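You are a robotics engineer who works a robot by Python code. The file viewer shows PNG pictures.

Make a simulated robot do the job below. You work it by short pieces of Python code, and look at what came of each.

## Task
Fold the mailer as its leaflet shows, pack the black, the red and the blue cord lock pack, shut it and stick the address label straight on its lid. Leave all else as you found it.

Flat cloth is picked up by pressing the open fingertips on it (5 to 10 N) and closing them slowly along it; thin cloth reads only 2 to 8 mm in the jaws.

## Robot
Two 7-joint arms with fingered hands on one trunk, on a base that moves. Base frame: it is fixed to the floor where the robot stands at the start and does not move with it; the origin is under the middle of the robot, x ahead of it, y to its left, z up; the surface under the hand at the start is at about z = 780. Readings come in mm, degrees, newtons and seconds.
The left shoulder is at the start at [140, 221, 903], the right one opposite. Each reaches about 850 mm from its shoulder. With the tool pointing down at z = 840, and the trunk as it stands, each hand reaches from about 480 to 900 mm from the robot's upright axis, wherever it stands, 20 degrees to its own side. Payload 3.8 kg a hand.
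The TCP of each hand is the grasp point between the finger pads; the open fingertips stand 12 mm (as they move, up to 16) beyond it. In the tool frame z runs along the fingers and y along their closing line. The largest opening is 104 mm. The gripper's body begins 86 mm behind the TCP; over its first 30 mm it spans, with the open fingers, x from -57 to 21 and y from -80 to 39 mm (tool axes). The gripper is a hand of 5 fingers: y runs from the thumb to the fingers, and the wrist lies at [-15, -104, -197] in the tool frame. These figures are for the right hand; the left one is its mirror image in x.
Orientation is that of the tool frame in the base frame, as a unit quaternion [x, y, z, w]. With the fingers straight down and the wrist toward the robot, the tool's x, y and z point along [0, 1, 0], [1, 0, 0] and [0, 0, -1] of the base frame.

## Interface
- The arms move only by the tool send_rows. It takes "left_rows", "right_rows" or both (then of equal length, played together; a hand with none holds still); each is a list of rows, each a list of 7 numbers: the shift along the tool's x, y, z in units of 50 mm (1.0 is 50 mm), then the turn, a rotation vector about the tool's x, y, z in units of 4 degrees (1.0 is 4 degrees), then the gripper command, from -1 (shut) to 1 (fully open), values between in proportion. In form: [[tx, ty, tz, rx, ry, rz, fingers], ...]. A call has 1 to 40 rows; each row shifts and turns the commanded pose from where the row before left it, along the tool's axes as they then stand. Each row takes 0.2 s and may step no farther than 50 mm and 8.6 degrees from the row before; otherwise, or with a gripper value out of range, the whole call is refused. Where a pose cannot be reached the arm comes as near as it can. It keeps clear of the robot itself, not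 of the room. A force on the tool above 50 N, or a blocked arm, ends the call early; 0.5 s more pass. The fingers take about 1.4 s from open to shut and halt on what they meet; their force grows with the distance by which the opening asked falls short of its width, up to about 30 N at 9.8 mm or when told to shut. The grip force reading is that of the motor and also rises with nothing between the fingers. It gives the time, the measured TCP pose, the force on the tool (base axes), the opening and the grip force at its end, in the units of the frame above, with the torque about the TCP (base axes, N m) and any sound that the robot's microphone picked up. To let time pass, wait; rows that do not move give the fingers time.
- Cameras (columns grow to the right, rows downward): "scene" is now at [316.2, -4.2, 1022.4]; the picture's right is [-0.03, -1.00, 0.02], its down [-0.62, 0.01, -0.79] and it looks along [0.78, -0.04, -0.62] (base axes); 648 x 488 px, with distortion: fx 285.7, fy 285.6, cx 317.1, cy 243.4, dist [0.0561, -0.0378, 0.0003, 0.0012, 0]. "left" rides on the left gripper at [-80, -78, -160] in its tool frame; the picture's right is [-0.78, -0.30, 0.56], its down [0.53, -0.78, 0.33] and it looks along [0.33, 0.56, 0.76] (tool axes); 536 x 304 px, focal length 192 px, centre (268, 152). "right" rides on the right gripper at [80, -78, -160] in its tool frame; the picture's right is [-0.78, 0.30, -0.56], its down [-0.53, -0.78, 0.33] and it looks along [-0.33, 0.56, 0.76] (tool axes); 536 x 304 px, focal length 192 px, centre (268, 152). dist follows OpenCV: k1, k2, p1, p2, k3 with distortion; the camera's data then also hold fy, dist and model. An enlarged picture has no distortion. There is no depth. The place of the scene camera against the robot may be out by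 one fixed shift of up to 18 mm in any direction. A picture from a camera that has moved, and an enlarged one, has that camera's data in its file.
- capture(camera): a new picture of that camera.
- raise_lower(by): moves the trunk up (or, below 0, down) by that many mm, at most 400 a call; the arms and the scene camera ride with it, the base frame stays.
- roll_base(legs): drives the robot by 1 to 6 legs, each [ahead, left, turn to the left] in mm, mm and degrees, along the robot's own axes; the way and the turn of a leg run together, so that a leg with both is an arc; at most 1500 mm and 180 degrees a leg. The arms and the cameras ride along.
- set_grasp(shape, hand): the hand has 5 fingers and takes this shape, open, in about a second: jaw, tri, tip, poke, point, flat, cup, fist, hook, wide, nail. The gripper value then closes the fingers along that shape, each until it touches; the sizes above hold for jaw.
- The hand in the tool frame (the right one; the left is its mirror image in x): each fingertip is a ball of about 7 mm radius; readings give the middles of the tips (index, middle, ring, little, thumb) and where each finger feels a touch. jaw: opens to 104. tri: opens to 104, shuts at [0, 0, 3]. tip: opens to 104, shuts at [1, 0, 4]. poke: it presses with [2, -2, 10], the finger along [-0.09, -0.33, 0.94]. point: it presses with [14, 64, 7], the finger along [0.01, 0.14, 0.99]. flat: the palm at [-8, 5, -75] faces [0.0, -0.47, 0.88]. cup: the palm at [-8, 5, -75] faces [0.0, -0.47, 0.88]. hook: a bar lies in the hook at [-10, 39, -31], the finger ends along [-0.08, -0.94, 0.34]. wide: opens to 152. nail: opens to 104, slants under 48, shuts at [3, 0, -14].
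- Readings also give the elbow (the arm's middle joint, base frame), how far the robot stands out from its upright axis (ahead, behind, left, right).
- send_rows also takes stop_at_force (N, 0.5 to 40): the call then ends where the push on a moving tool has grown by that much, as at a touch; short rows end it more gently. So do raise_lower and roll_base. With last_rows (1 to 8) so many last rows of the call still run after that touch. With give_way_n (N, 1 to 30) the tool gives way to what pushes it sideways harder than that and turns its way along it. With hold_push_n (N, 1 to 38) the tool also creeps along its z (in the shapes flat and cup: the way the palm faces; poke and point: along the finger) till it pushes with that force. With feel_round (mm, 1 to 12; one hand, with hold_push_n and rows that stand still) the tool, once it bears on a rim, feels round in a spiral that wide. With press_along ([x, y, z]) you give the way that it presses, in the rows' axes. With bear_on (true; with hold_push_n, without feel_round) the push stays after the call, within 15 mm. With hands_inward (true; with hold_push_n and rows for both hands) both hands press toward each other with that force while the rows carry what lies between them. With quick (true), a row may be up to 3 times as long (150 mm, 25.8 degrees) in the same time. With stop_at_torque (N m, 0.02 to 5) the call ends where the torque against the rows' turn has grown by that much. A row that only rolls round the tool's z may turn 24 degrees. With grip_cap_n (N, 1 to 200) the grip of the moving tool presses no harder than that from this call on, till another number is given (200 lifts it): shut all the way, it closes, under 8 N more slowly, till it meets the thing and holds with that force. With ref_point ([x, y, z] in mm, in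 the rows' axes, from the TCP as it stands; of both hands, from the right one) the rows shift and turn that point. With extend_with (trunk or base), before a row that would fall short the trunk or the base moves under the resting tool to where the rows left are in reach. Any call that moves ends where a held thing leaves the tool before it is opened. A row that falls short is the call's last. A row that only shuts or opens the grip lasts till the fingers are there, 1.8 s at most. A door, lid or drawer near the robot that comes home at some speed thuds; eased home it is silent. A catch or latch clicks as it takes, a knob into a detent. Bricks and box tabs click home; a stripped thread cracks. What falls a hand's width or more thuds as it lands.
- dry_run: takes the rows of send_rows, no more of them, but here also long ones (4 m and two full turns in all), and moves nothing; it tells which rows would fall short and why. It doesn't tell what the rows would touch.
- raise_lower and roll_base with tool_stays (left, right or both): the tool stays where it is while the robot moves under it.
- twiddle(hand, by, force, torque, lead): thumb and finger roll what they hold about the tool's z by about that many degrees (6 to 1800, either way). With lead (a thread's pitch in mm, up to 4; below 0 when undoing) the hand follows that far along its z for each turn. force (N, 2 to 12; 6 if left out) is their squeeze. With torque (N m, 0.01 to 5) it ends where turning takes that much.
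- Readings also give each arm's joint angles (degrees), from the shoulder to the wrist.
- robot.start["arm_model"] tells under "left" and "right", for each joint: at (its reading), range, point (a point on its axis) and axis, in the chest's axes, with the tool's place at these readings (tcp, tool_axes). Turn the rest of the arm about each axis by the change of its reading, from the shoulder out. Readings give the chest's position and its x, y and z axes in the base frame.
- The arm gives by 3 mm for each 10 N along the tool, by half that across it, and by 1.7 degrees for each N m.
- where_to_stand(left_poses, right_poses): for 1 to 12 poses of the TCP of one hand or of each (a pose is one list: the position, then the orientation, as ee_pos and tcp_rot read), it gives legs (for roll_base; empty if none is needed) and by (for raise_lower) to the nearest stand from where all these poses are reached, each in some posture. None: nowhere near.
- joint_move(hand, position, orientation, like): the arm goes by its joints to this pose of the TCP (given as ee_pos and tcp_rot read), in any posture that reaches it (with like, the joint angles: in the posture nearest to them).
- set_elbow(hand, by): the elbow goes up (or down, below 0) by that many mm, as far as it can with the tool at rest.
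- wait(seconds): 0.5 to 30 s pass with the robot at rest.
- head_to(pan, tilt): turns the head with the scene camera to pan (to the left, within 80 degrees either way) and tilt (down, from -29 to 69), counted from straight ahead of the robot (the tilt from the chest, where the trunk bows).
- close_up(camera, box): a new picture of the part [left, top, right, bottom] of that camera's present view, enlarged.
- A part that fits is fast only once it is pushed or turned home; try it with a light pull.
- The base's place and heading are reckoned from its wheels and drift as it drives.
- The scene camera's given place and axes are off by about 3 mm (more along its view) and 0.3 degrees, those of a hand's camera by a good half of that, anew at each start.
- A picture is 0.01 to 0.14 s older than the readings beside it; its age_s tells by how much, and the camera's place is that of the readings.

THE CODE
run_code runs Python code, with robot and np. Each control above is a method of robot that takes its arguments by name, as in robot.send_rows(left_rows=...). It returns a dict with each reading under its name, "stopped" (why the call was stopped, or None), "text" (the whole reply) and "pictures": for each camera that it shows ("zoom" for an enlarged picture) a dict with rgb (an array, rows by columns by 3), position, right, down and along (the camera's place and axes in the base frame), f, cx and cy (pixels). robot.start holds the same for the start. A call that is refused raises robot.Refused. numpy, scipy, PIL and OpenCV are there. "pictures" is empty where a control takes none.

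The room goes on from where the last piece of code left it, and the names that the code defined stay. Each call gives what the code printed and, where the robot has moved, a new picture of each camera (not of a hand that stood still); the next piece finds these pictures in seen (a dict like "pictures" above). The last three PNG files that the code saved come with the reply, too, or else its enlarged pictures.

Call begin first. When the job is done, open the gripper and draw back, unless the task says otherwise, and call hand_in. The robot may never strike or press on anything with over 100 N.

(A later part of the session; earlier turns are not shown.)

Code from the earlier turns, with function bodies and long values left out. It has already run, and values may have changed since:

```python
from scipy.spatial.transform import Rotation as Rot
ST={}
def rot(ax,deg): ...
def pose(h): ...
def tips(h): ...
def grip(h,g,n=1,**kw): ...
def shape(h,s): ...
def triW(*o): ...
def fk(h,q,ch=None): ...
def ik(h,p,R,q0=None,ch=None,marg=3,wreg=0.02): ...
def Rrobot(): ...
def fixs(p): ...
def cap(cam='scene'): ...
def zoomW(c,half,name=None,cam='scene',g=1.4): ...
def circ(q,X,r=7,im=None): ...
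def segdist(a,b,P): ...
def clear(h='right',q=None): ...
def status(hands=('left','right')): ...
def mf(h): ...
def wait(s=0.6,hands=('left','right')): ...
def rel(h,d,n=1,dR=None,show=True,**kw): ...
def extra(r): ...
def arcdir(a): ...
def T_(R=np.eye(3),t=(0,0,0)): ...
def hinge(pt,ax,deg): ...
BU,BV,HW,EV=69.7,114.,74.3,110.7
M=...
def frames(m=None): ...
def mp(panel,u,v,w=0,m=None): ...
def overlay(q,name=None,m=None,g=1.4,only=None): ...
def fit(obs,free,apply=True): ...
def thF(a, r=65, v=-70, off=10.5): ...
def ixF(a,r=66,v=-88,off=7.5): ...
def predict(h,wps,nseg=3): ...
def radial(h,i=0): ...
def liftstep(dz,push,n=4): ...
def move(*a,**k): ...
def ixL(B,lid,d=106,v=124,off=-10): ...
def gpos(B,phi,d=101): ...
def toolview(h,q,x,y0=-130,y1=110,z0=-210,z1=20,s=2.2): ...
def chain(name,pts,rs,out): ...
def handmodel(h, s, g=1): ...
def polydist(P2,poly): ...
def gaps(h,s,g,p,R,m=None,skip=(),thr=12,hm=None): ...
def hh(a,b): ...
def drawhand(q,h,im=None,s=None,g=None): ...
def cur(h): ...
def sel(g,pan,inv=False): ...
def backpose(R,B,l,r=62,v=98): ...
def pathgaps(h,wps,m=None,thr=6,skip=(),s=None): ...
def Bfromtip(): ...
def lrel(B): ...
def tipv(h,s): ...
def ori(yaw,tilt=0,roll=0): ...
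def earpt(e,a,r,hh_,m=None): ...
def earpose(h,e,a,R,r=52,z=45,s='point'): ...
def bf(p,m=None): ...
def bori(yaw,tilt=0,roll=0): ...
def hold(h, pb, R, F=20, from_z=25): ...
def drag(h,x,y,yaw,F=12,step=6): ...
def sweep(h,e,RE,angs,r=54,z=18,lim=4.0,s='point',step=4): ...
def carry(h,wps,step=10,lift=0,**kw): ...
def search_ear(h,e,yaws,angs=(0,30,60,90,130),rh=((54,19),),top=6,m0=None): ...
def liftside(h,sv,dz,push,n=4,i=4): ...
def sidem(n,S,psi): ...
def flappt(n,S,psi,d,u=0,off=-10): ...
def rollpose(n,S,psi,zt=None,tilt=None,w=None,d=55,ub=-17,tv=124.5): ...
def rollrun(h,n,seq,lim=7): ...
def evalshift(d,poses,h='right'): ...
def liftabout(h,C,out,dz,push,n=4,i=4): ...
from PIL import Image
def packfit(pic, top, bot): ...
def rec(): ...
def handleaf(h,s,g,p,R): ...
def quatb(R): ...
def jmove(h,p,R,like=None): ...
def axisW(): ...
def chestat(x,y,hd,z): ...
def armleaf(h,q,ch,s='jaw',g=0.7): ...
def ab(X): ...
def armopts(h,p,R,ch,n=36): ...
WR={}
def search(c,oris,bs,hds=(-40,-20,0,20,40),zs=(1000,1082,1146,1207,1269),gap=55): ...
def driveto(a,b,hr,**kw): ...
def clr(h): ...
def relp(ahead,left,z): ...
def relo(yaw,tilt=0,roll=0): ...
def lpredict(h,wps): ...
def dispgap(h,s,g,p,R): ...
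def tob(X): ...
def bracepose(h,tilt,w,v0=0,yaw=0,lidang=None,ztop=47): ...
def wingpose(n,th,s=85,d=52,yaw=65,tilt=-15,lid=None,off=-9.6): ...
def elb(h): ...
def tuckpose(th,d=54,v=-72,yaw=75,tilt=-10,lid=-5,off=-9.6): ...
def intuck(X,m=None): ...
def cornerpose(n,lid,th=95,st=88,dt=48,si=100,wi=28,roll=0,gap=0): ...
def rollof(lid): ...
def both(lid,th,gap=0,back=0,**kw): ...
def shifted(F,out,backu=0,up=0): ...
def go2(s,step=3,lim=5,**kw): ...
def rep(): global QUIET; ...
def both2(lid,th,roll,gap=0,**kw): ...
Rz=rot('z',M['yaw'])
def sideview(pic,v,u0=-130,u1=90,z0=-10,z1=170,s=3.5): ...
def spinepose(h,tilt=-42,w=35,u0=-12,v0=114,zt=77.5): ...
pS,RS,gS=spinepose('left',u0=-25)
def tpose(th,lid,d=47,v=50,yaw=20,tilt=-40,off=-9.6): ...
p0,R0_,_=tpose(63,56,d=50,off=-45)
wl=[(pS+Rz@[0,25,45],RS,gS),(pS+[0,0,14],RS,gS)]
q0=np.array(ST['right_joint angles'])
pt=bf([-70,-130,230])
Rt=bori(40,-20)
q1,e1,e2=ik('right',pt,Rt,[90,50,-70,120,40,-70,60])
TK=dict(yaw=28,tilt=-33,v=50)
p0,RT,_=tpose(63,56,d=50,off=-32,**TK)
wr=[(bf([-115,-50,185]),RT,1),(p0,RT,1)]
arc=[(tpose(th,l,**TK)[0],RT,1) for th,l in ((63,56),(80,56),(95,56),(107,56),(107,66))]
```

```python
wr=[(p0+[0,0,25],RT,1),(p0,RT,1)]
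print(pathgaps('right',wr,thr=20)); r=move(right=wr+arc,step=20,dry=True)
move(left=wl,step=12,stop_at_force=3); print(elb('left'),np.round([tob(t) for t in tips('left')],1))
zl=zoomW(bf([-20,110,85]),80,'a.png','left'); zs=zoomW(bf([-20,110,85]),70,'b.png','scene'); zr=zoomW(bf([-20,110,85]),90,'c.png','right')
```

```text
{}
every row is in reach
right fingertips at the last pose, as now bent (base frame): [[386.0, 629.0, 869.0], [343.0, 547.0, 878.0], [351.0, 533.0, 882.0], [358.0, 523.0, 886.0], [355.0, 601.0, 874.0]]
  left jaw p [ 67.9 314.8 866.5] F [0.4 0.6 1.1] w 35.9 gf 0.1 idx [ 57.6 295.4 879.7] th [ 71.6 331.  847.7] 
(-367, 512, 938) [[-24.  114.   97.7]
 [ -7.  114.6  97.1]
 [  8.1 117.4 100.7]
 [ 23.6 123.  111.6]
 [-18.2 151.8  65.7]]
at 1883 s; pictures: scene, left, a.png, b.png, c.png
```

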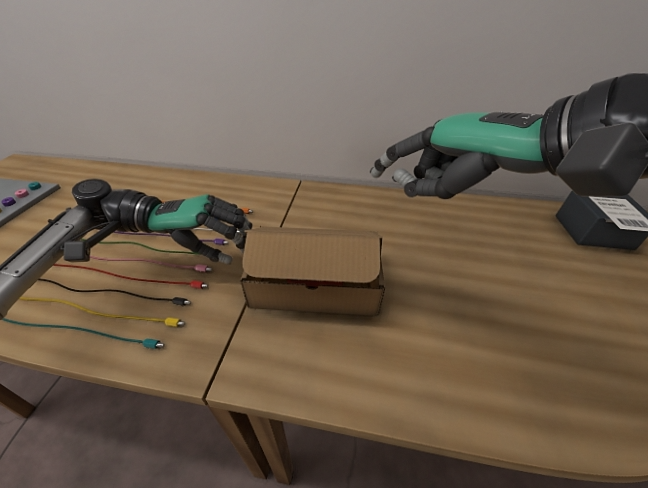

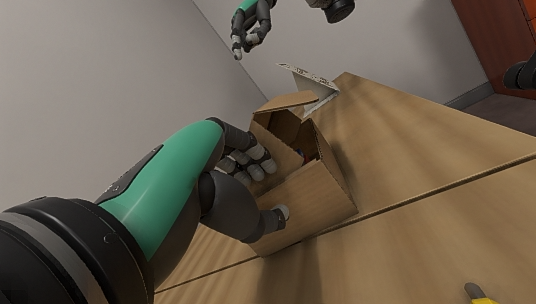

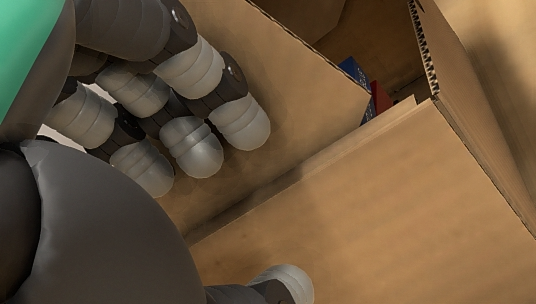

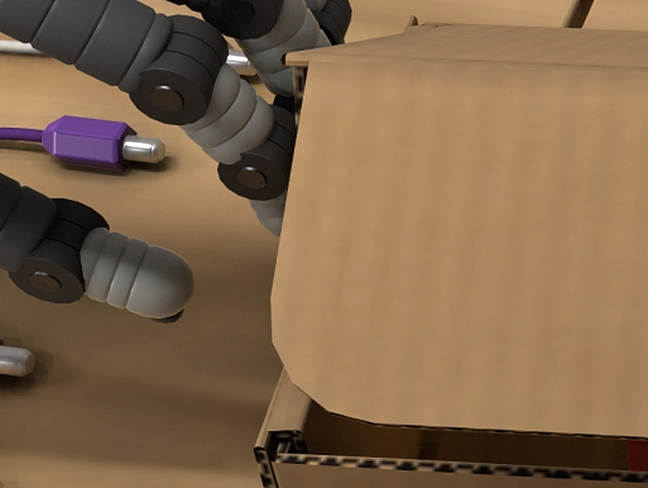

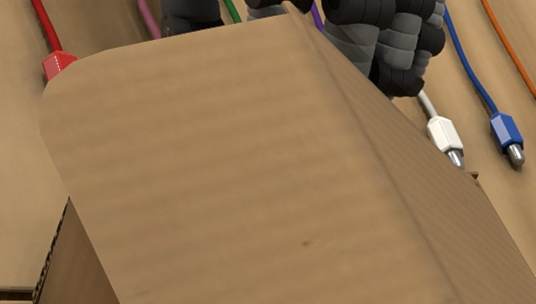

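```python
X,e=triW((zl,433,97),(zs,256,446)); print(np.round(tob(X),1),e); X,e=triW((zl,414,94),(zs,306,432)); print(np.round(tob(X),1),e)
QUIET={'right'}
r=move(left=[(pS+[0,0,-5],RS,gS)],step=1.5,stop_at_force=3); print(np.round([tob(t) for t in tips('left')],1))
```

```text
[-69.2 113.1  74.5] [0.7, 0.7]
[-64.3 104.1  74.4] [0.4, 0.4]
STOPPED: stopped in row 13 (left hand): the force on the tool changed by as much as was asked; the commanded pose now lies on the row's line, as far along as the tool go
  touch left m W[ 70.2 289.4 858.4]
  left jaw p [ 65.2 316.5 851.7] F [0.8 0.3 0.6] w 35.4 gf 0.0 idx [ 54.9 297.1 865. ] th [ 68.9 332.6 832.9] 
[[-27.  115.1  83. ]
 [-11.  115.   83.4]
 [  5.  118.6  86. ]
 [ 20.5 124.1  96.9]
 [-21.2 152.8  50.9]]
at 1886 s; pictures: scene, left
```

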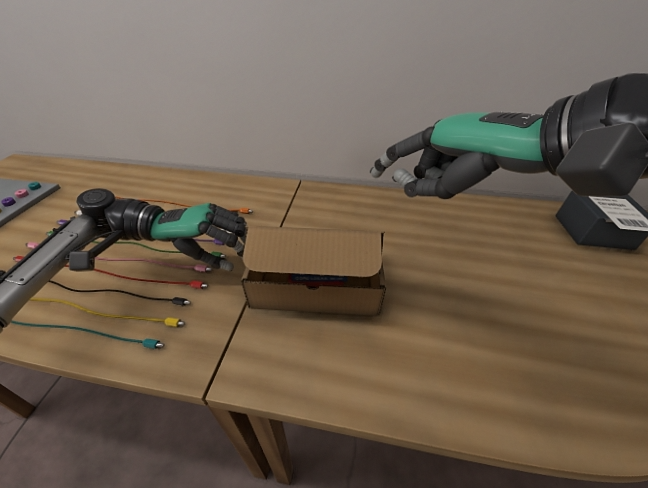

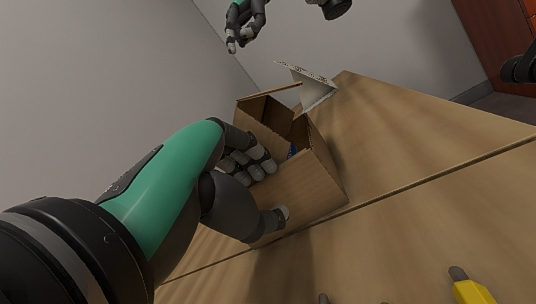

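```python
zl=zoomW(bf([-30,95,100]),130,'a.png','left'); Image.fromarray(sideview(zl,98)).save('b.png'); zs=zoomW(bf([-30,0,70]),180,'c.png','scene'); overlay(zs,'c.png')
```

```text
at 1886 s; pictures: a.png, b.png, c.png
```

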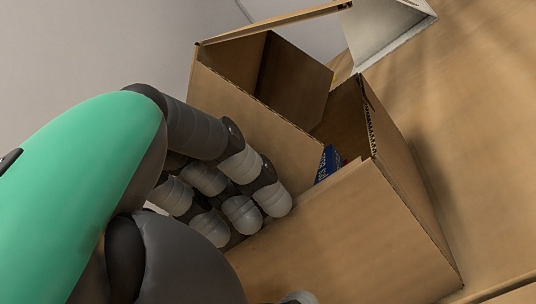

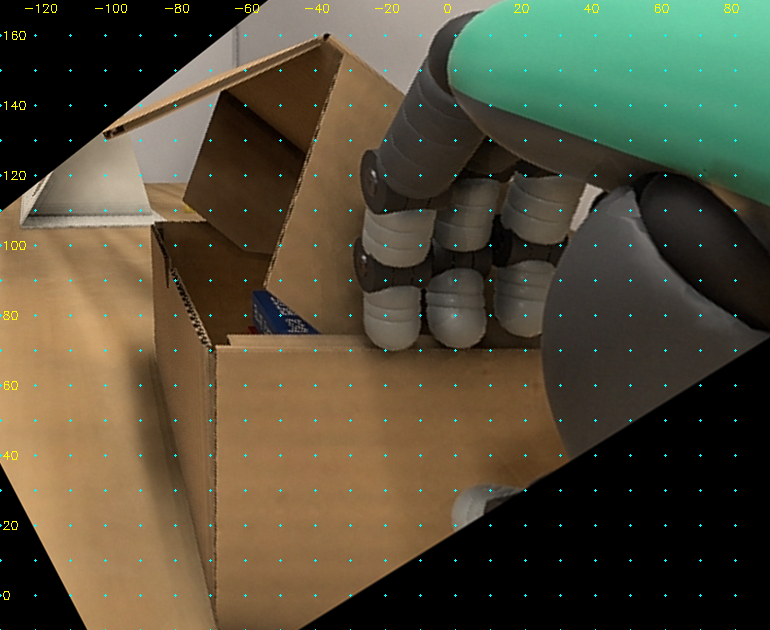

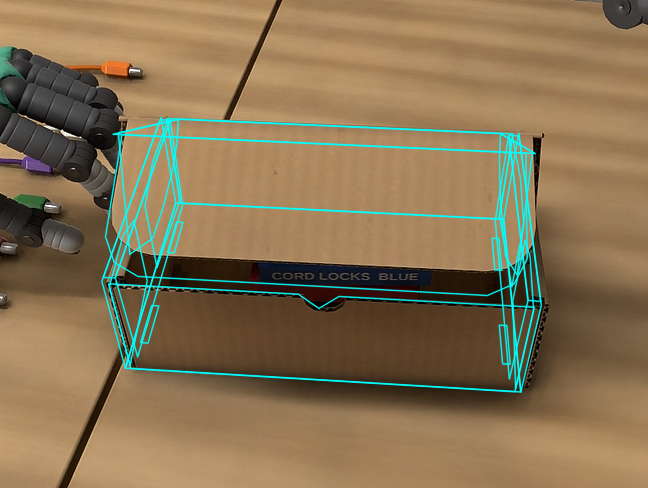

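```python
rel('left',[0,4,8],3,show=False)
zs=zoomW(bf([-30,0,70]),180,'c.png','scene'); zl=zoomW(bf([-30,105,50]),110,'a.png','left'); zr=zoomW(bf([-20,-60,70]),170,'b.png','right')
```

```text
at 1887 s; pictures: scene, left, c.png, a.png, b.png
```

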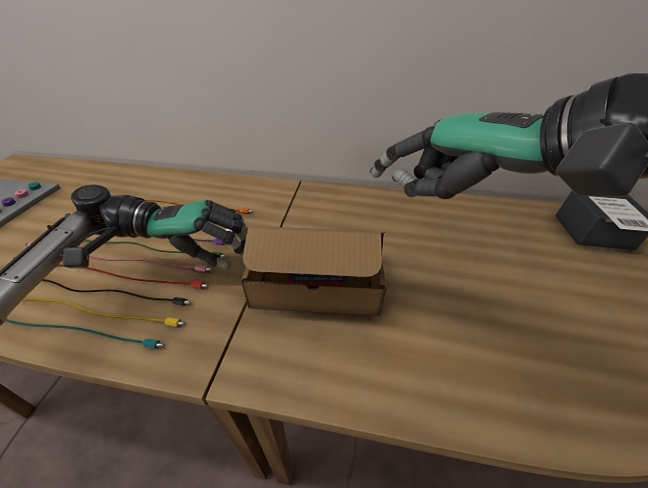

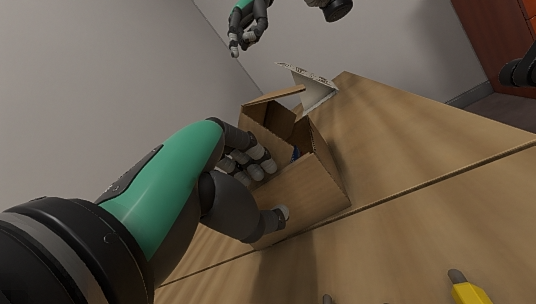

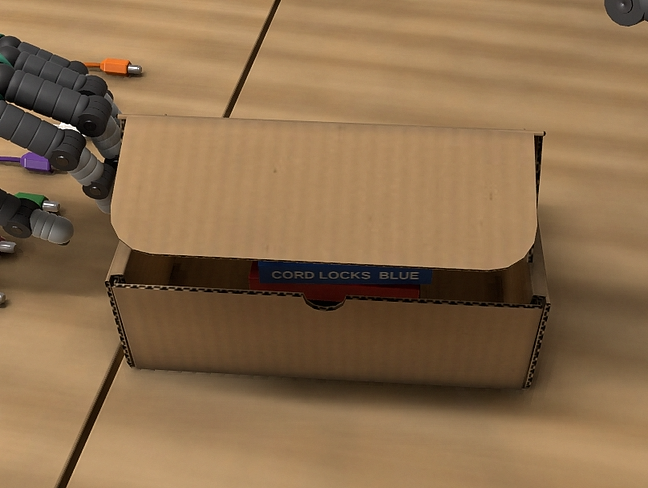

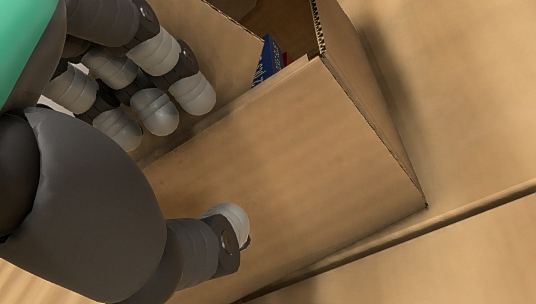

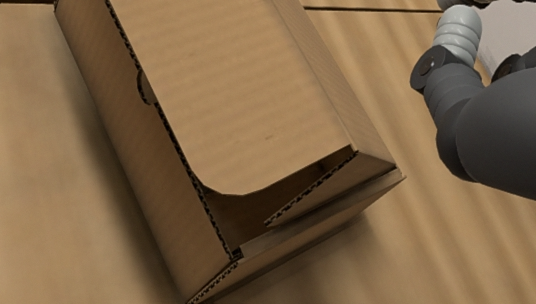

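```python
fit([(zs,'base',(-BU,BV),(131,367)),(zs,'base',(-BU,-BV),(528,388)),(zl,'base',(-BU,BV),(428,206)),(zs,'SL',(-BU,BV+75),(107,282)),(zs,'SR',(-BU,-BV-75),(549,305)),(zl,'SL',(-BU,BV+75),(321,55)),(zr,'SR',(BU,-BV-75),(406,177))],['x','y','yaw'])
Rz=rot('z',M['yaw']); M.update(lid=52)
X,e=triW((zl,321,55),(zs,107,282)); print(np.round(tob(X),1),e)
pS,RS,gS=spinepose('left',tilt=-52,w=35,u0=-25,v0=113,zt=76)
print(gaps('left','jaw',gS,pS,RS,thr=6,skip=('i_tip','m_tip')),ik('left',pS,RS),np.round(tob(pS+RS@WR['left'])),ab(fk('left',ik('left',pS,RS)[0])[2][3]))
```

```text
{'x': 55.9, 'y': 176.1, 'yaw': -12.0} err [1.4 0.8 1.6 0.5 0.7 1.3 1.4]
[-70.4 113.5  75.7] [0.5, 0.5]
{'i/SL': 5.2, 'r_tip/SL': 1.2, 'i/spL': 4.2, 'r_tip/spL': 0.1, 'r_tip/IL': 5.3, 'i/wL': 4.8, 'm/wL': 4.2, 'r_tip/wL': 4.1} (array([ 60.2,  35.4, -38.4,  57.7, 138.9, -86.7, -91.4]), 0.0, 0.0) [ -4. 351. 106.] (-368, 495, 915)
at 1887 s; pictures: none, as the robot has not moved
```

```python
move(left=[(pS+Rz@[0,3,9],RS,gS)],step=4,ang=3,stop_at_force=3)
move(left=[(pS+Rz@[0,0,3],RS,gS)],step=1.5,stop_at_force=2); print(np.round([tob(t) for t in tips('left')],1))
r=move(left=[(pS+[0,0,-4],RS,gS)],step=1,stop_at_force=2.5); print(np.round([tob(t) for t in tips('left')],1))
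rel('left',[0,0,0],5,hold_push_n=10,bear_on=True,press=[0,0,-1]); print(np.round([tob(t) for t in tips('left')],1))
zl=zoomW(bf([-30,95,100]),130,'a.png','left'); zs=zoomW(bf([-30,0,70]),180,'c.png','scene'); overlay(zs,'c.png')
```

```text
left jaw p [ 67.1 310.2 859. ] F [ 0.8  0.5 -0.2] w 35.8 gf 0.1 idx [ 57.7 293.2 875.7] th [ 69.9 322.9 837.6] 
  touch left m W[ 69.2 280.  885.5]
  left jaw p [ 63.6 308.2 851.7] F [-0.2  1.3  1.2] w 35.1 gf 0.1 idx [ 54.2 291.3 868.4] th [ 66.4 320.9 830.3] 
[[-25.6 112.3  86.4]
 [ -8.4 113.1  86.2]
 [  6.5 116.3  88.7]
 [ 22.  123.7  98.4]
 [-19.9 143.9  48.3]]
STOPPED: stopped in row 8 (left hand): the force on the tool changed by as much as was asked; the commanded pose now lies on the row's line, as far along as the tool got
  touch left i W[ 56.1 289.6 858. ] m W[ 74.8 282.3 858.8]
  left jaw p [ 65.2 307.6 847.2] F [ 0.4 -0.6  1.8] w 36.1 gf 0.1 idx [ 55.9 290.6 864.1] th [ 68.  320.3 825.8] 
[[-23.8 112.   82.1]
 [ -7.  111.2  83.4]
 [  8.2 116.   84.2]
 [ 23.7 123.4  93.9]
 [-18.2 143.6  43.8]]
  touch left i W[ 55.9 289.4 859.2] m W[ 73.2 285.1 858.8]
  left jaw p [ 66.1 308.7 845.8] F [ 1.2  0.3 10.2] w 35.7 gf 0.1 idx [ 56.3 290.9 864.4] th [ 68.8 321.2 824.3] 
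[[-23.5 112.4  82.4]
 [ -7.  112.6  81.5]
 [  8.8 117.5  82.9]
 [ 24.2 125.   92.6]
 [-17.6 144.6  42.3]]
at 1894 s; pictures: scene, left, a.png, c.png
```

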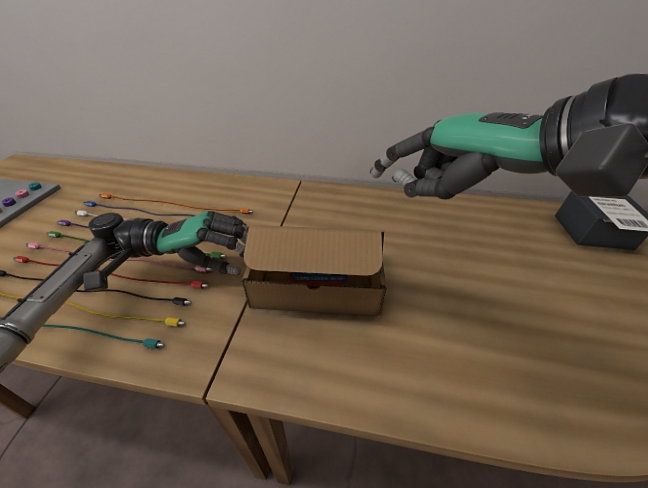

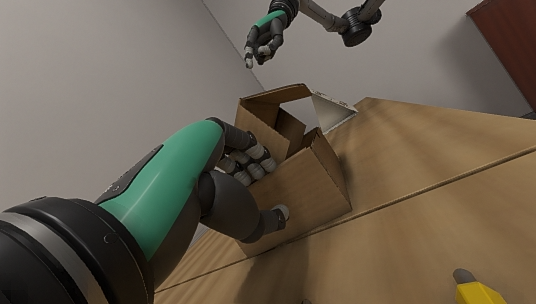

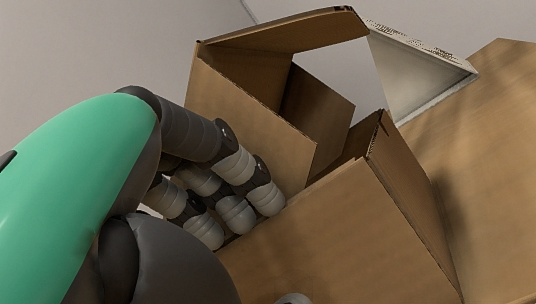

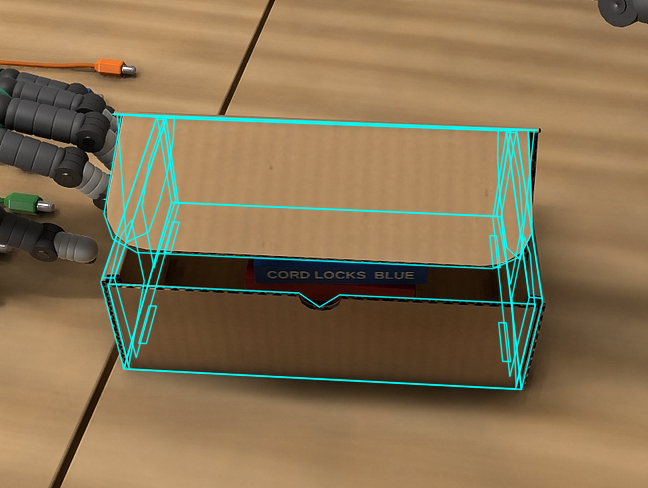

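```python
rel('left',[0,0,0],5,hold_push_n=20,bear_on=True,press=[0,0,-1]); print(np.round([tob(t) for t in tips('left')],1))
QUIET={'left','right'}
p0,RT,_=tpose(62,52,d=50,off=-28,**TK)
wr=[(p0+[0,0,25],RT,1),(p0,RT,1)]
print(pathgaps('right',wr,thr=20),hh(('right','point',1,p0,RT),cur('left')))
move(right=wr,step=15,stop_at_force=3); print(elb('right'),ST['right_joint angles'])
zl=zoomW(bf([-30,95,100]),130,'a.png','left'); Image.fromarray(sideview(zl,98)).save('b.png')
```

```text
touch left i W[ 54.6 291.  856.8] m W[ 72.6 283.2 855.8]
  left jaw p [ 64.8 308.4 842.9] F [-0.8  0.4 19. ] w 37.2 gf 0.1 idx [ 54.9 290.9 861.7] th [ 67.7 320.7 821.2] 
[[-24.9 112.1  79.7]
 [ -8.2 111.7  80.3]
 [  7.4 117.   80.3]
 [ 22.9 124.5  90. ]
 [-18.6 143.9  39.2]]
{'i_tip/tuck': 19.3} (108, 'i_tip', 'i')
  right point p [-68.6 216.7 914.4] F [-0.3 -0.1  0.1] w 0.1 gf 0.1 idx [-21.  244.7 948.6] th [-62.8 236.9 954.4] clr 155
(-224, -255, 958) [75.2, 40.2, -77.0, 140.7, 6.2, -77.3, 71.6]
at 1904 s; pictures: scene, right, a.png, b.png
```

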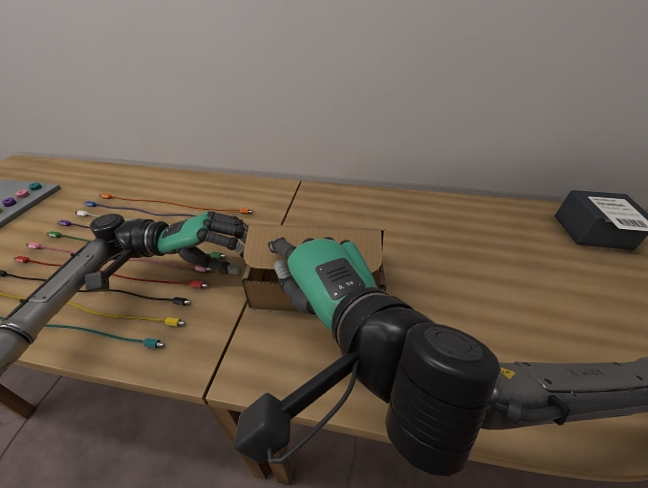

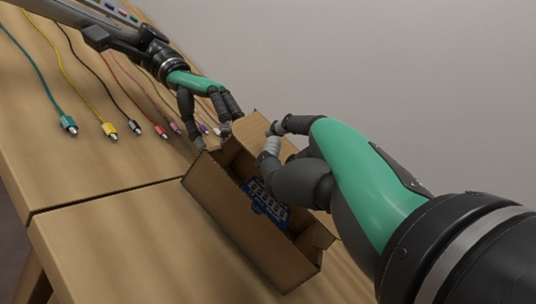

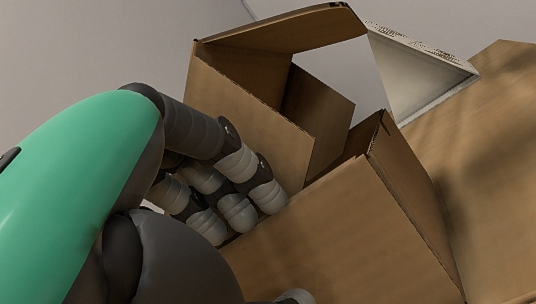

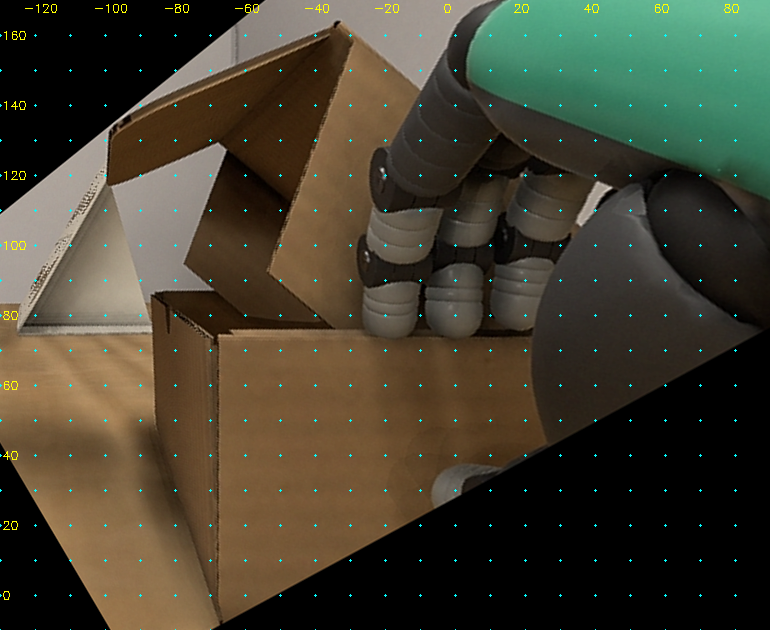

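```python
M.update(lid=51.5,tuck=64.5)
def look(v=80,name='b.png',u0=-115,u1=10,z0=40,z1=170,s=6):
    z=zoomW(bf([-55,85,110]),110,'a.png','left'); Image.fromarray(sideview(z,v,u0,u1,z0,z1,s)).save(name); return z
def tstep(th,l,d=48,lim=8,off=-9.6):
    p,R,m=tpose(th,l,d=d,off=off,**TK); r=move(right=[(p,R,1)],step=2.5,stop_at_force=lim,show=False); print(th,l,np.round(tob(tips('right')[0]),1),end=' '); rep(); return not r.get('stopped')
for th,l in ((62,52),(74,52.5),(85,53),(96,53.5)):
    if not tstep(th,l): break
zl=look(98)
```

```text
62 52 [-83.6  49.5 150.3] FL [ 1.2 -2.3 19.9] FR [ 0.3  0.1 -0. ]
74 52.5 [-79.3  50.6 138.1] FL [ 1.4 -1.9 19.3] FR [-1.1 -0.9  1. ]
85 53 [-78.1  50.6 131.3] FL [ 1.6 -2.4 18.6] FR [-1.9  0.9  1.8]
96 53.5 [-71.3  47.9 122.6] FL [ 1.7 -2.7 18.9] FR [-2.9  1.   2.2]
at 1913 s; pictures: scene, right, a.png, b.png
```

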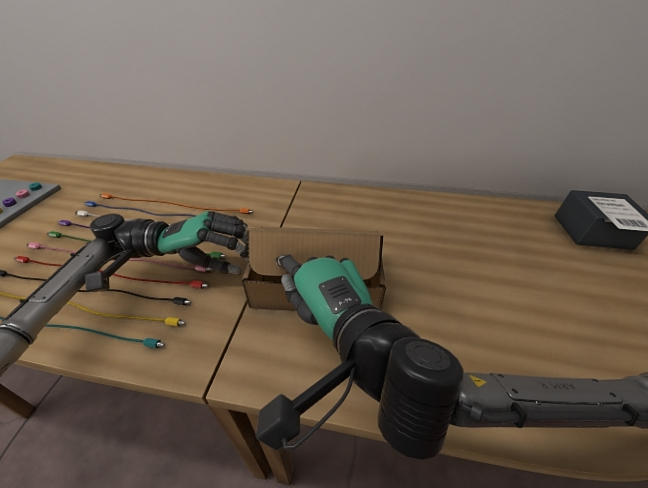

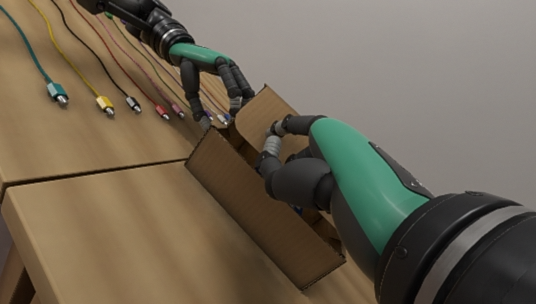

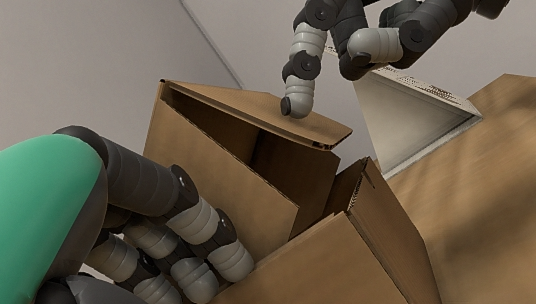

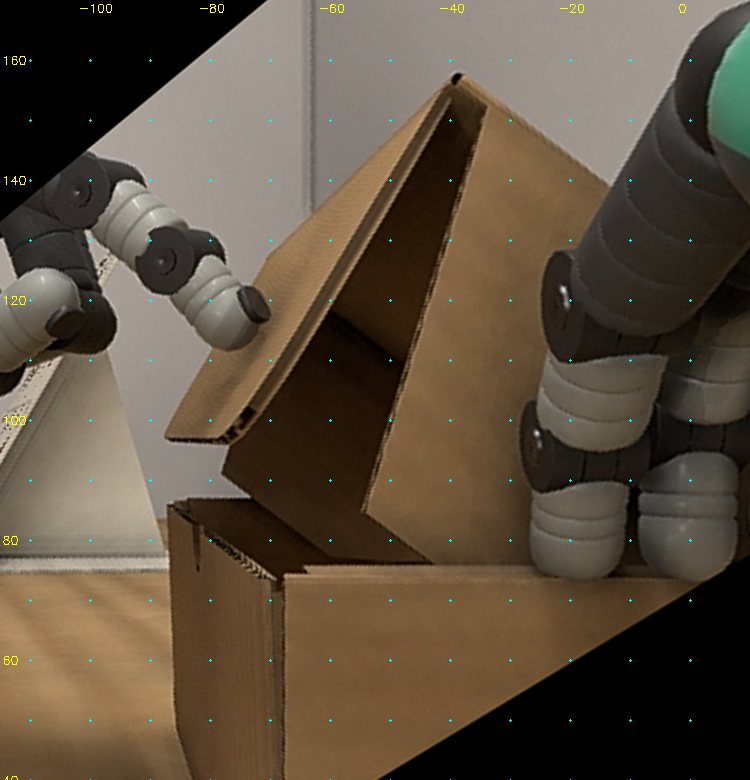

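```python
for th,l in ((101,55),(105,57)):
    if not tstep(th,l,d=47): break
zl=look(80,u0=-100,u1=-20,z0=55,z1=160,s=8)
zr=zoomW(bf([-68,20,85]),120,'c.png','right')
```

```text
101 55 [-70.4  47.6 115. ] FL [ 2.  -2.  18.5] FR [-3.2 -1.2  2.3]
105 57 [-65.3  50.6 108.6] FL [ 2.9 -2.2 19.3] FR [-2.8 -0.3  2.1]
at 1917 s; pictures: scene, right, a.png, b.png, c.png
```

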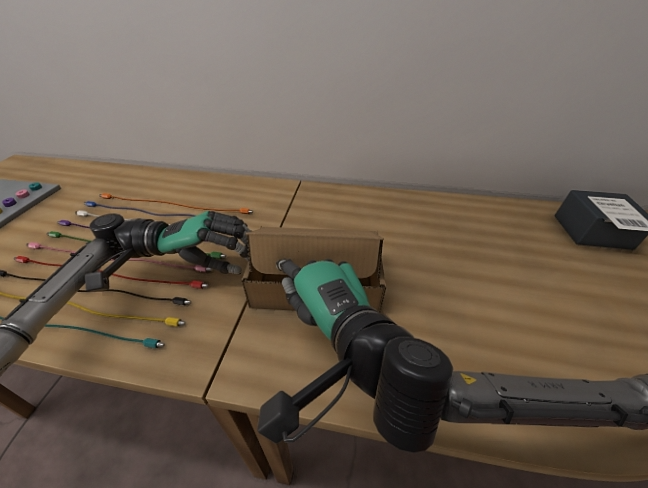

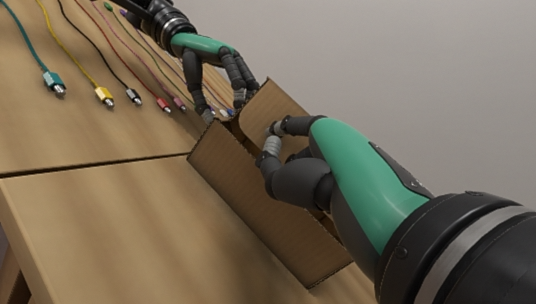

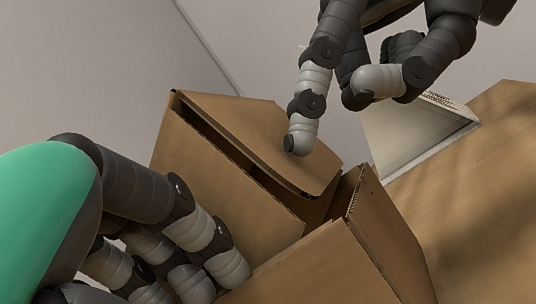

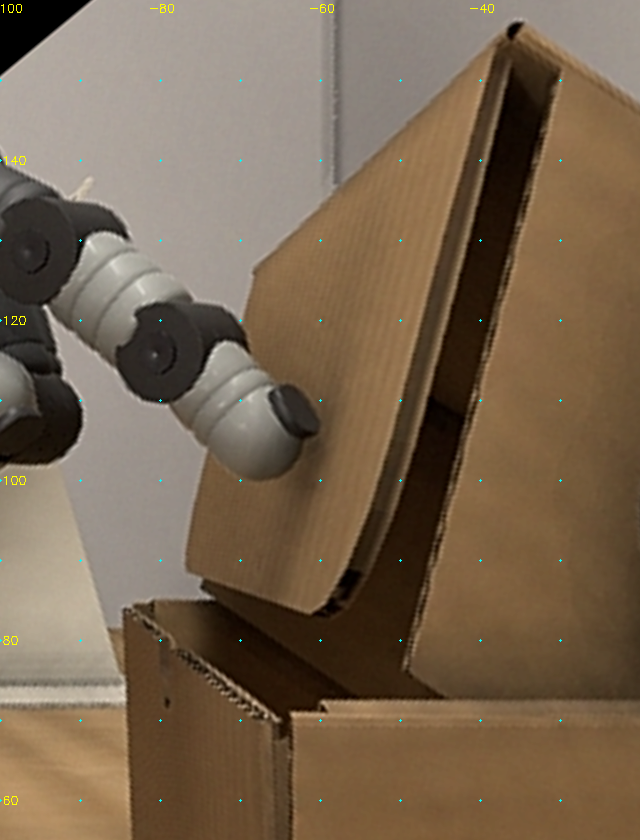

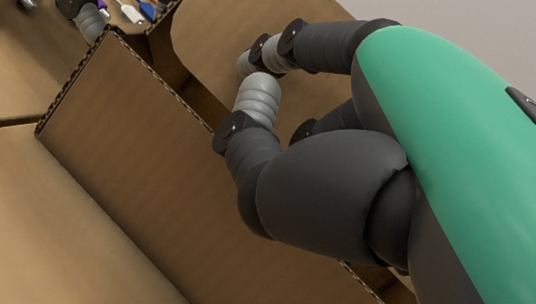

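```python
for th,l in ((104,60),(103,63),(102.5,66)):
    if not tstep(th,l,d=47): break
zl=look(80,u0=-100,u1=-20,z0=55,z1=160,s=8)
```

```text
104 60 [-70.2  50.9 102.9] FL [ 1.7 -2.1 18.8] FR [-2.3 -0.4  1.9]
103 63 [-71.1  48.9  94. ] FL [ 1.2 -2.5 19.1] FR [-1.1  0.5  0.9]
102.5 66 [-71.6  48.9  89.9] FL [ 1.1 -2.1 18.8] FR [-2.1 -0.6  0.3]
at 1922 s; pictures: scene, right, a.png, b.png
```

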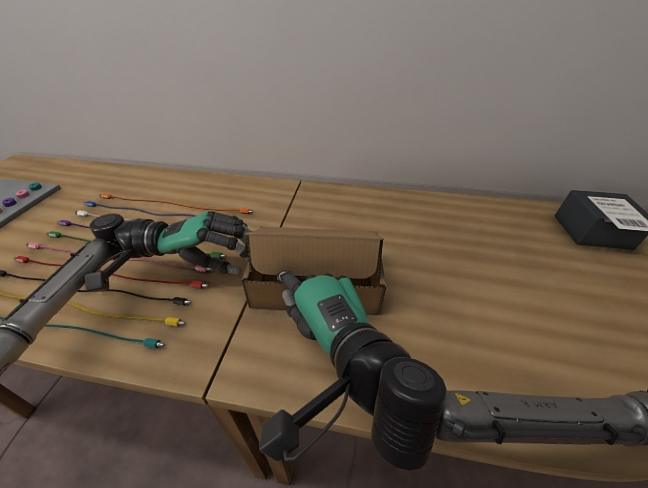

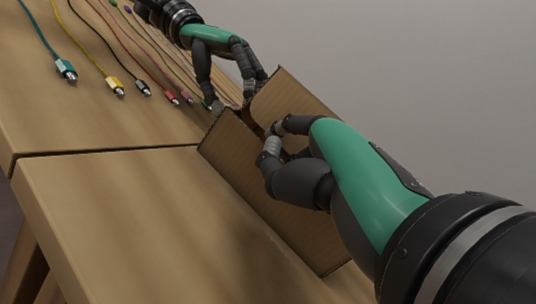

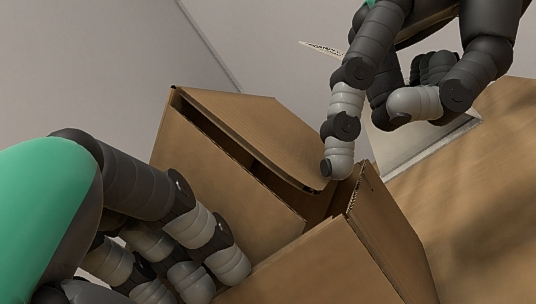

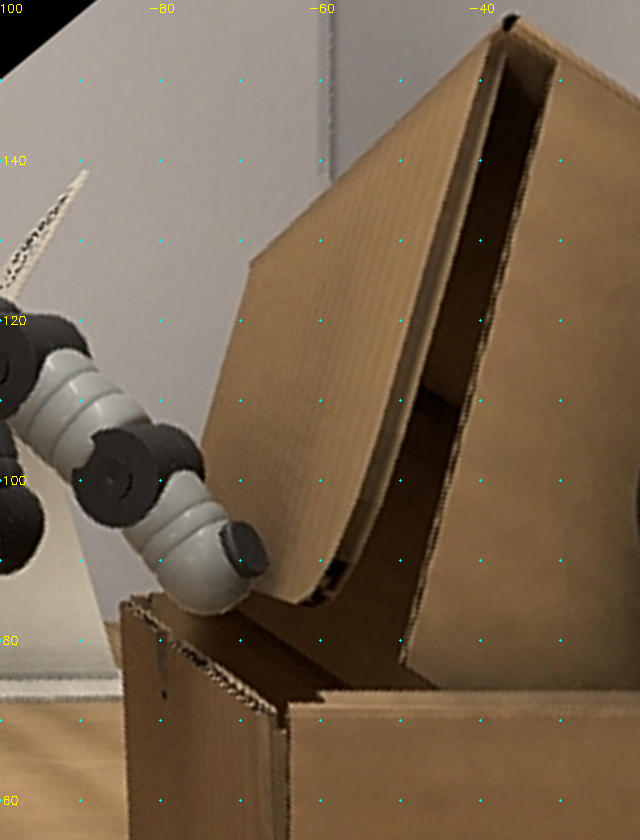

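```python
p,R=pose('right')
move(right=[(p+Rz@[-10,0,9],R,1),(p+Rz@[-30,0,28],R,1),(p+Rz@[-45,-10,55],R,1)],step=4,stop_at_force=6,show=False); rep()
zl=look(98,u0=-115,u1=-10,z0=55,z1=175,s=6)
def gpose(th,lid,d=45,si=108,v=45,yaw=0,offt=-9.5,offi=-9.3):
    m=dict(M,tuck=th,lid=lid); Tt=mp('tuck',280.4+d,v,offt,m); Ti=mp('lid',143.9+si,v,offi,m)
    y=Ti-Tt; L=np.linalg.norm(y); y/=L; x=Rz[:,1]; R=np.c_[x,y,np.cross(x,y)]@Rot.from_rotvec([0,np.radians(yaw),0]).as_matrix()
    w=L-14; return Tt-R@np.array([0,-w/2-7.5,3]),R,w/52-1,m
for yaw in (0,20):
  q=None
  for th,l in ((72,52),(105,54),(103,66)):
    p,R,g,m=gpose(th,l,yaw=yaw); q,e1,e2=ik('right',p,R,q)
    print(yaw,th,l,round(g,2),np.round(tob(p+R@WR['right'])),gaps('right','jaw',g,p,R,m,thr=8),hh(('right','jaw',g,p,R),cur('left')),e1+e2,np.round(q).astype(int),ab(fk('right',q)[2][3]))
```

```text
>> right hand out of reach, approached as far as the arm can: row 20 (row 20: joint 4 at its end (1 is at the shoulder); short by 5.0 mm and 0.0 degrees)
Traceback (most recent call last):
  File "code241", line 2, in <module>
    move(right=[(p+Rz@[-10,0,9],R,1),(p+Rz@[-30,0,28],R,1),(p+Rz@[-45,-10,55],R,1)],step=4,stop_at_force=6,show=False); rep()
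    ~~~~^^^^^^^^^^^^^^^^^^^^^^^^^^^^^^^^^^^^^^^^^^^^^^^^^^^^^^^^^^^^^^^^^^^^^^^^^^^^^^^^^^^^^^^^^^^^^^^^^^^^^^^^^^^^^^
  File "code46", line 4, in move
    if not k.get('dry') and 'out of reach' in r['text']: raise Exception('fell short')
                                                         ^^^^^^^^^^^^^^^^^^^^^^^^^^^^^
Exception: fell short
at 1926 s; pictures: scene, right
```

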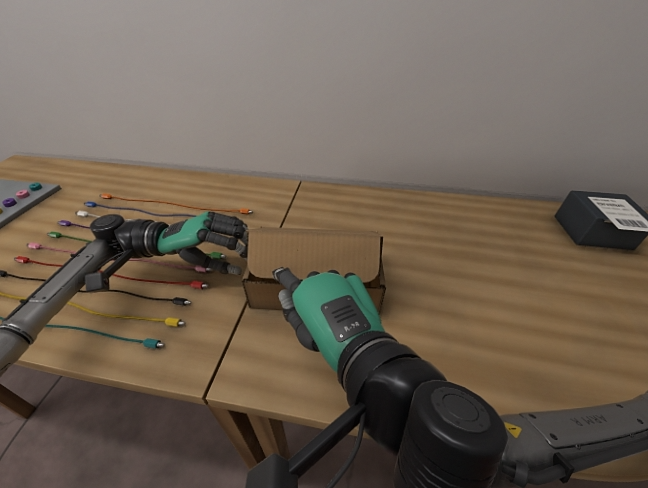

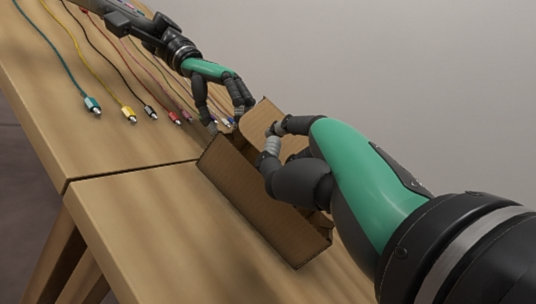

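```python
status(); print(np.round(tob(tips('right')[0]),1))
zl=look(98,u0=-125,u1=-10,z0=55,z1=175,s=6)
def gpose(th,lid,d=45,si=108,v=45,yaw=0,offt=-9.5,offi=-9.3):
    m=dict(M,tuck=th,lid=lid); Tt=mp('tuck',280.4+d,v,offt,m); Ti=mp('lid',143.9+si,v,offi,m)
    y=Ti-Tt; L=np.linalg.norm(y); y/=L; x=Rz[:,1]; R=np.c_[x,y,np.cross(x,y)]@Rot.from_rotvec([0,np.radians(yaw),0]).as_matrix()
    w=L-14; return Tt-R@np.array([0,-w/2-7.5,3]),R,w/52-1,m
for yaw in (0,20):
  q=None
  for th,l in ((72,52),(105,54),(103,66)):
    p,R,g,m=gpose(th,l,yaw=yaw); q,e1,e2=ik('right',p,R,q)
    print(yaw,th,l,round(g,2),np.round(tob(p+R@WR['right'])),gaps('right','jaw',g,p,R,m,thr=8),hh(('right','jaw',g,p,R),cur('left')),e1+e2,np.round(q).astype(int),ab(fk('right',q)[2][3]))
```

```text
left jaw p [ 63.8 307.4 846.8] F [-0.2 -1.3 19.3] w 35.2 gf 0.0 idx [ 53.5 290.8 864.5] th [ 66.6 319.7 825.1] 
  right point p [-93.3 214.8 887.7] F [-0.1 -0.7  0.2] w 0.0 gf 0.1 idx [-45.8 243.  921.9] th [-87.6 235.  927.7] clr 152
[-113.4   44.3  139.9]
0 72 52 0.1 [-163.   30.  338.] {'i/lid': 5.1, 'i_tip/lid': -1.0, 'm/lid': 6.7, 'm_tip/lid': -1.0, 'r_tip/lid': 1.9, 't_tip/tuck': -0.6} (68, 'i_tip', 'm') 0.0 [  84   10  -63  100   30 -106   69] (-186, -103, 986)
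0 105 54 -0.1 [-222.   30.  261.] {'i/lid': 3.8, 'i_tip/lid': -0.7, 'm_tip/lid': -0.7, 'r/lid': 6.7, 'r_tip/lid': 1.0, 't_tip/tuck': -0.6} (67, 'i_tip', 'm') 0.0 [  82   15  -77  111    7 -101   79] (-190, -128, 972)
0 103 66 -0.08 [-253.   30.  201.] {'t_tip/F': 6.7, 'i/lid': 3.9, 'i_tip/lid': -0.7, 'm_tip/lid': -0.7, 'r/lid': 6.8, 'r_tip/lid': 1.0, 't_tip/tuck': -0.6} (60, 'i_tip', 'm') 0.0 [  80   16  -86  114   -8 -101   86] (-195, -135, 959)
20 72 52 0.1 [-161.  -38.  320.] {'i/lid': 6.3, 'i_tip/lid': 0.5, 'l/lid': 7.6, 'l_tip/lid': 2.0, 'm/lid': 3.6, 'm_tip/lid': -3.7, 'r/lid': 1.5, 'r_tip/lid': -5.2, 't_tip/tuck': -0.6} (69, 'i_tip', 'm') 0.0 [ 77  21 -59 111  35 -90  79] (-197, -165, 962)
20 105 54 -0.1 [-214.  -38.  246.] {'i/lid': 4.5, 'i_tip/lid': 0.2, 'l/lid': 6.6, 'l_tip/lid': 2.6, 'm/lid': 6.2, 'm_tip/lid': -2.3, 'r/lid': 2.3, 'r_tip/lid': -3.2, 't_tip/tuck': -0.6} (68, 'i_tip', 'm') 0.0 [ 72  27 -70 120   6 -80  85] (-213, -192, 939)
20 103 66 -0.08 [-242.  -38.  188.] {'t_tip/F': 6.7, 'i/lid': 4.7, 'i_tip/lid': 0.2, 'l/lid': 6.7, 'l_tip/lid': 2.5, 'm/lid': 6.2, 'm_tip/lid': -2.4, 'r/lid': 2.3, 'r_tip/lid': -3.3, 't_tip/tuck': -0.6} (61, 'i_tip', 'm') 0.0 [ 68  29 -77 123 -14 -77  91] (-227, -203, 921)
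at 1926 s; pictures: a.png, b.png
```

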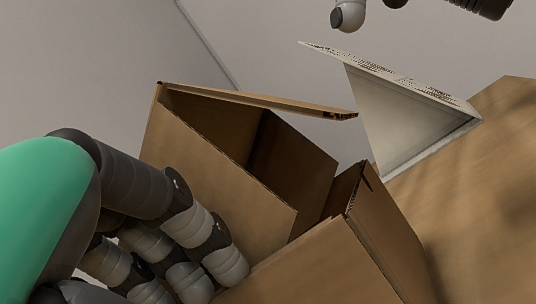

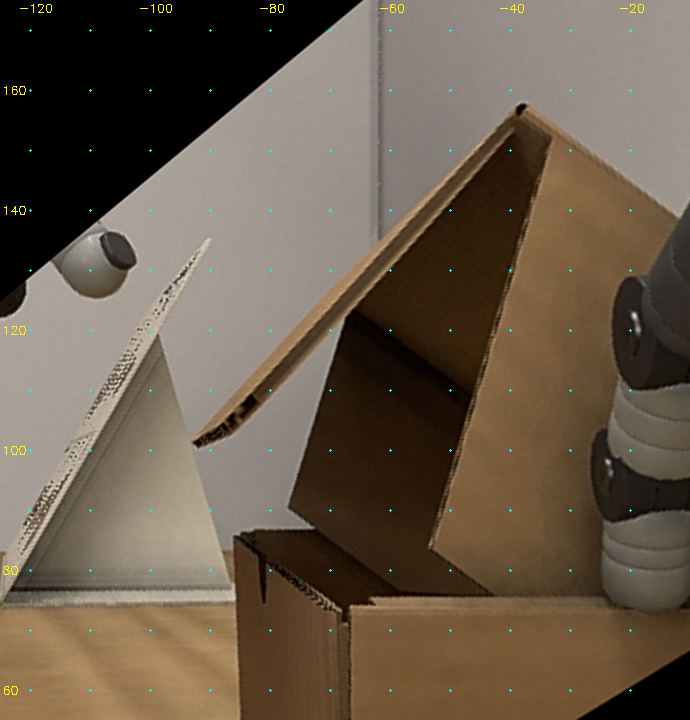

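```python
M.update(lid=53.8,tuck=84)
p,R=pose('right')
pA,RA,gA,_=gpose(76,51,yaw=5,si=105)
move(right=[(p+Rz@[12,-5,50],R,1),(pA-RA[:,2]*55,RA,1)],step=12,stop_at_force=4,show=False)
print(gaps('right','jaw',1,*pose('right'),thr=20))
shape('right','jaw'); grip('right',gA,2,grip_cap_n=15)
print(pathgaps('right',[(pA,RA,gA)],thr=8))
move(right=[(pA,RA,gA)],step=6,stop_at_force=3); rep(); print(elb('right'),ST['right_joint angles'])
zl=look(98,u0=-115,u1=10,z0=55,z1=185,s=6)
```

```text
>> right hand out of reach, approached as far as the arm can: row 2 (row 2: joint 4 at its end (1 is at the shoulder); short by 11.0 mm and 0.0 degrees)
Traceback (most recent call last):
  File "code243", line 4, in <module>
    move(right=[(p+Rz@[12,-5,50],R,1),(pA-RA[:,2]*55,RA,1)],step=12,stop_at_force=4,show=False)
    ~~~~^^^^^^^^^^^^^^^^^^^^^^^^^^^^^^^^^^^^^^^^^^^^^^^^^^^^^^^^^^^^^^^^^^^^^^^^^^^^^^^^^^^^^^^
  File "code46", line 4, in move
    if not k.get('dry') and 'out of reach' in r['text']: raise Exception('fell short')
                                                         ^^^^^^^^^^^^^^^^^^^^^^^^^^^^^
Exception: fell short
at 1927 s; pictures: scene, right
```

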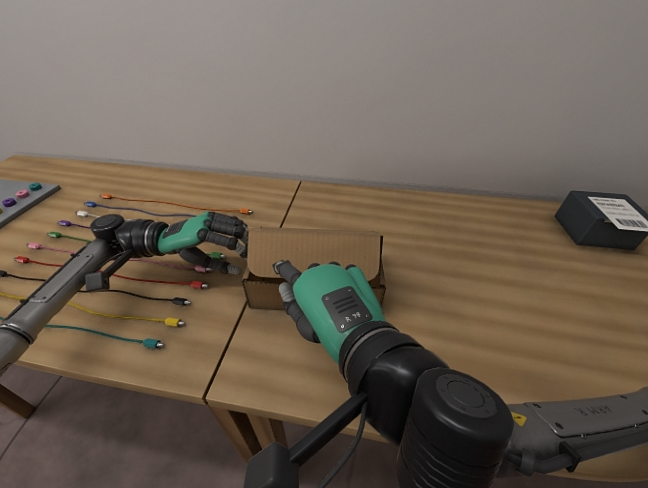

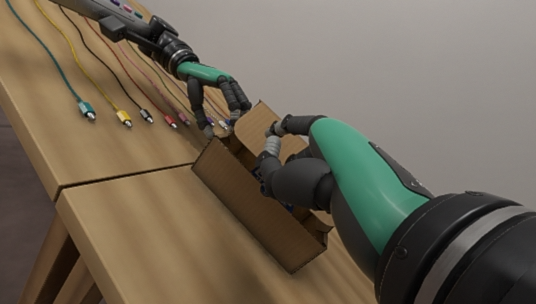

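```python
t0=tips('right')[0]; print(np.round(tob(t0)))
R1=bori(22,-20); R2=bori(12,-15)
wr=[(bf([-95,45,165])-R1@tipv('right','point'),R1,1),(bf([-30,45,225])-R2@tipv('right','point'),R2,1),(pA-RA[:,2]*55,RA,1)]
print(pathgaps('right',wr,thr=20),predict('right',wr)); r=move(right=wr,step=12,dry=True)
if 'fall short' not in r['text']:
    move(right=wr,step=12,stop_at_force=4,show=False)
    print(gaps('right','jaw',1,*pose('right'),thr=20))
    shape('right','jaw'); grip('right',gA,2,grip_cap_n=15)
    print(pathgaps('right',[(pA,RA,gA)],thr=8))
    move(right=[(pA,RA,gA)],step=6,stop_at_force=3); rep(); print(elb('right'),ST['right_joint angles'])
    zl=look(98,u0=-115,u1=10,z0=55,z1=185,s=6)
```

```text
[-108.   44.  149.]
{} (177, 0, array([  89.4,   12. ,  -59.3,  101.7,   37.6, -106. ,   71. ]))
every row is in reach
right fingertips at the last pose, as now bent (base frame): [[467.0, 659.0, 991.0], [408.0, 606.0, 1040.0], [411.0, 591.0, 1045.0], [415.0, 579.0, 1048.0], [435.0, 649.0, 1016.0]]
{}
  right jaw p [ 20.6 225.  984.3] F [ 0.2 -0.  -0.6] w 58.2 gf 0.0 idx [ 57.1 223.8 984.1] th [-14.9 232.7 978.8] clr 258
{'i_tip/lid': 4.5, 'm_tip/lid': 3.4, 'r_tip/lid': 5.2}
  right jaw p [ 27.3 228.7 932.2] F [ 0.5  0.2 -0.8] w 58.6 gf 0.0 idx [ 63.8 227.6 932. ] th [ -8.2 236.4 926.7] clr 250
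FL [ 0.8 -1.4 19.3] FR [ 0.1 -0.4  0.1]
(-183, -122, 993) [85.5, 13.8, -64.4, 102.1, 34.7, -100.4, 73.6]
at 1940 s; pictures: scene, right, a.png, b.png
```

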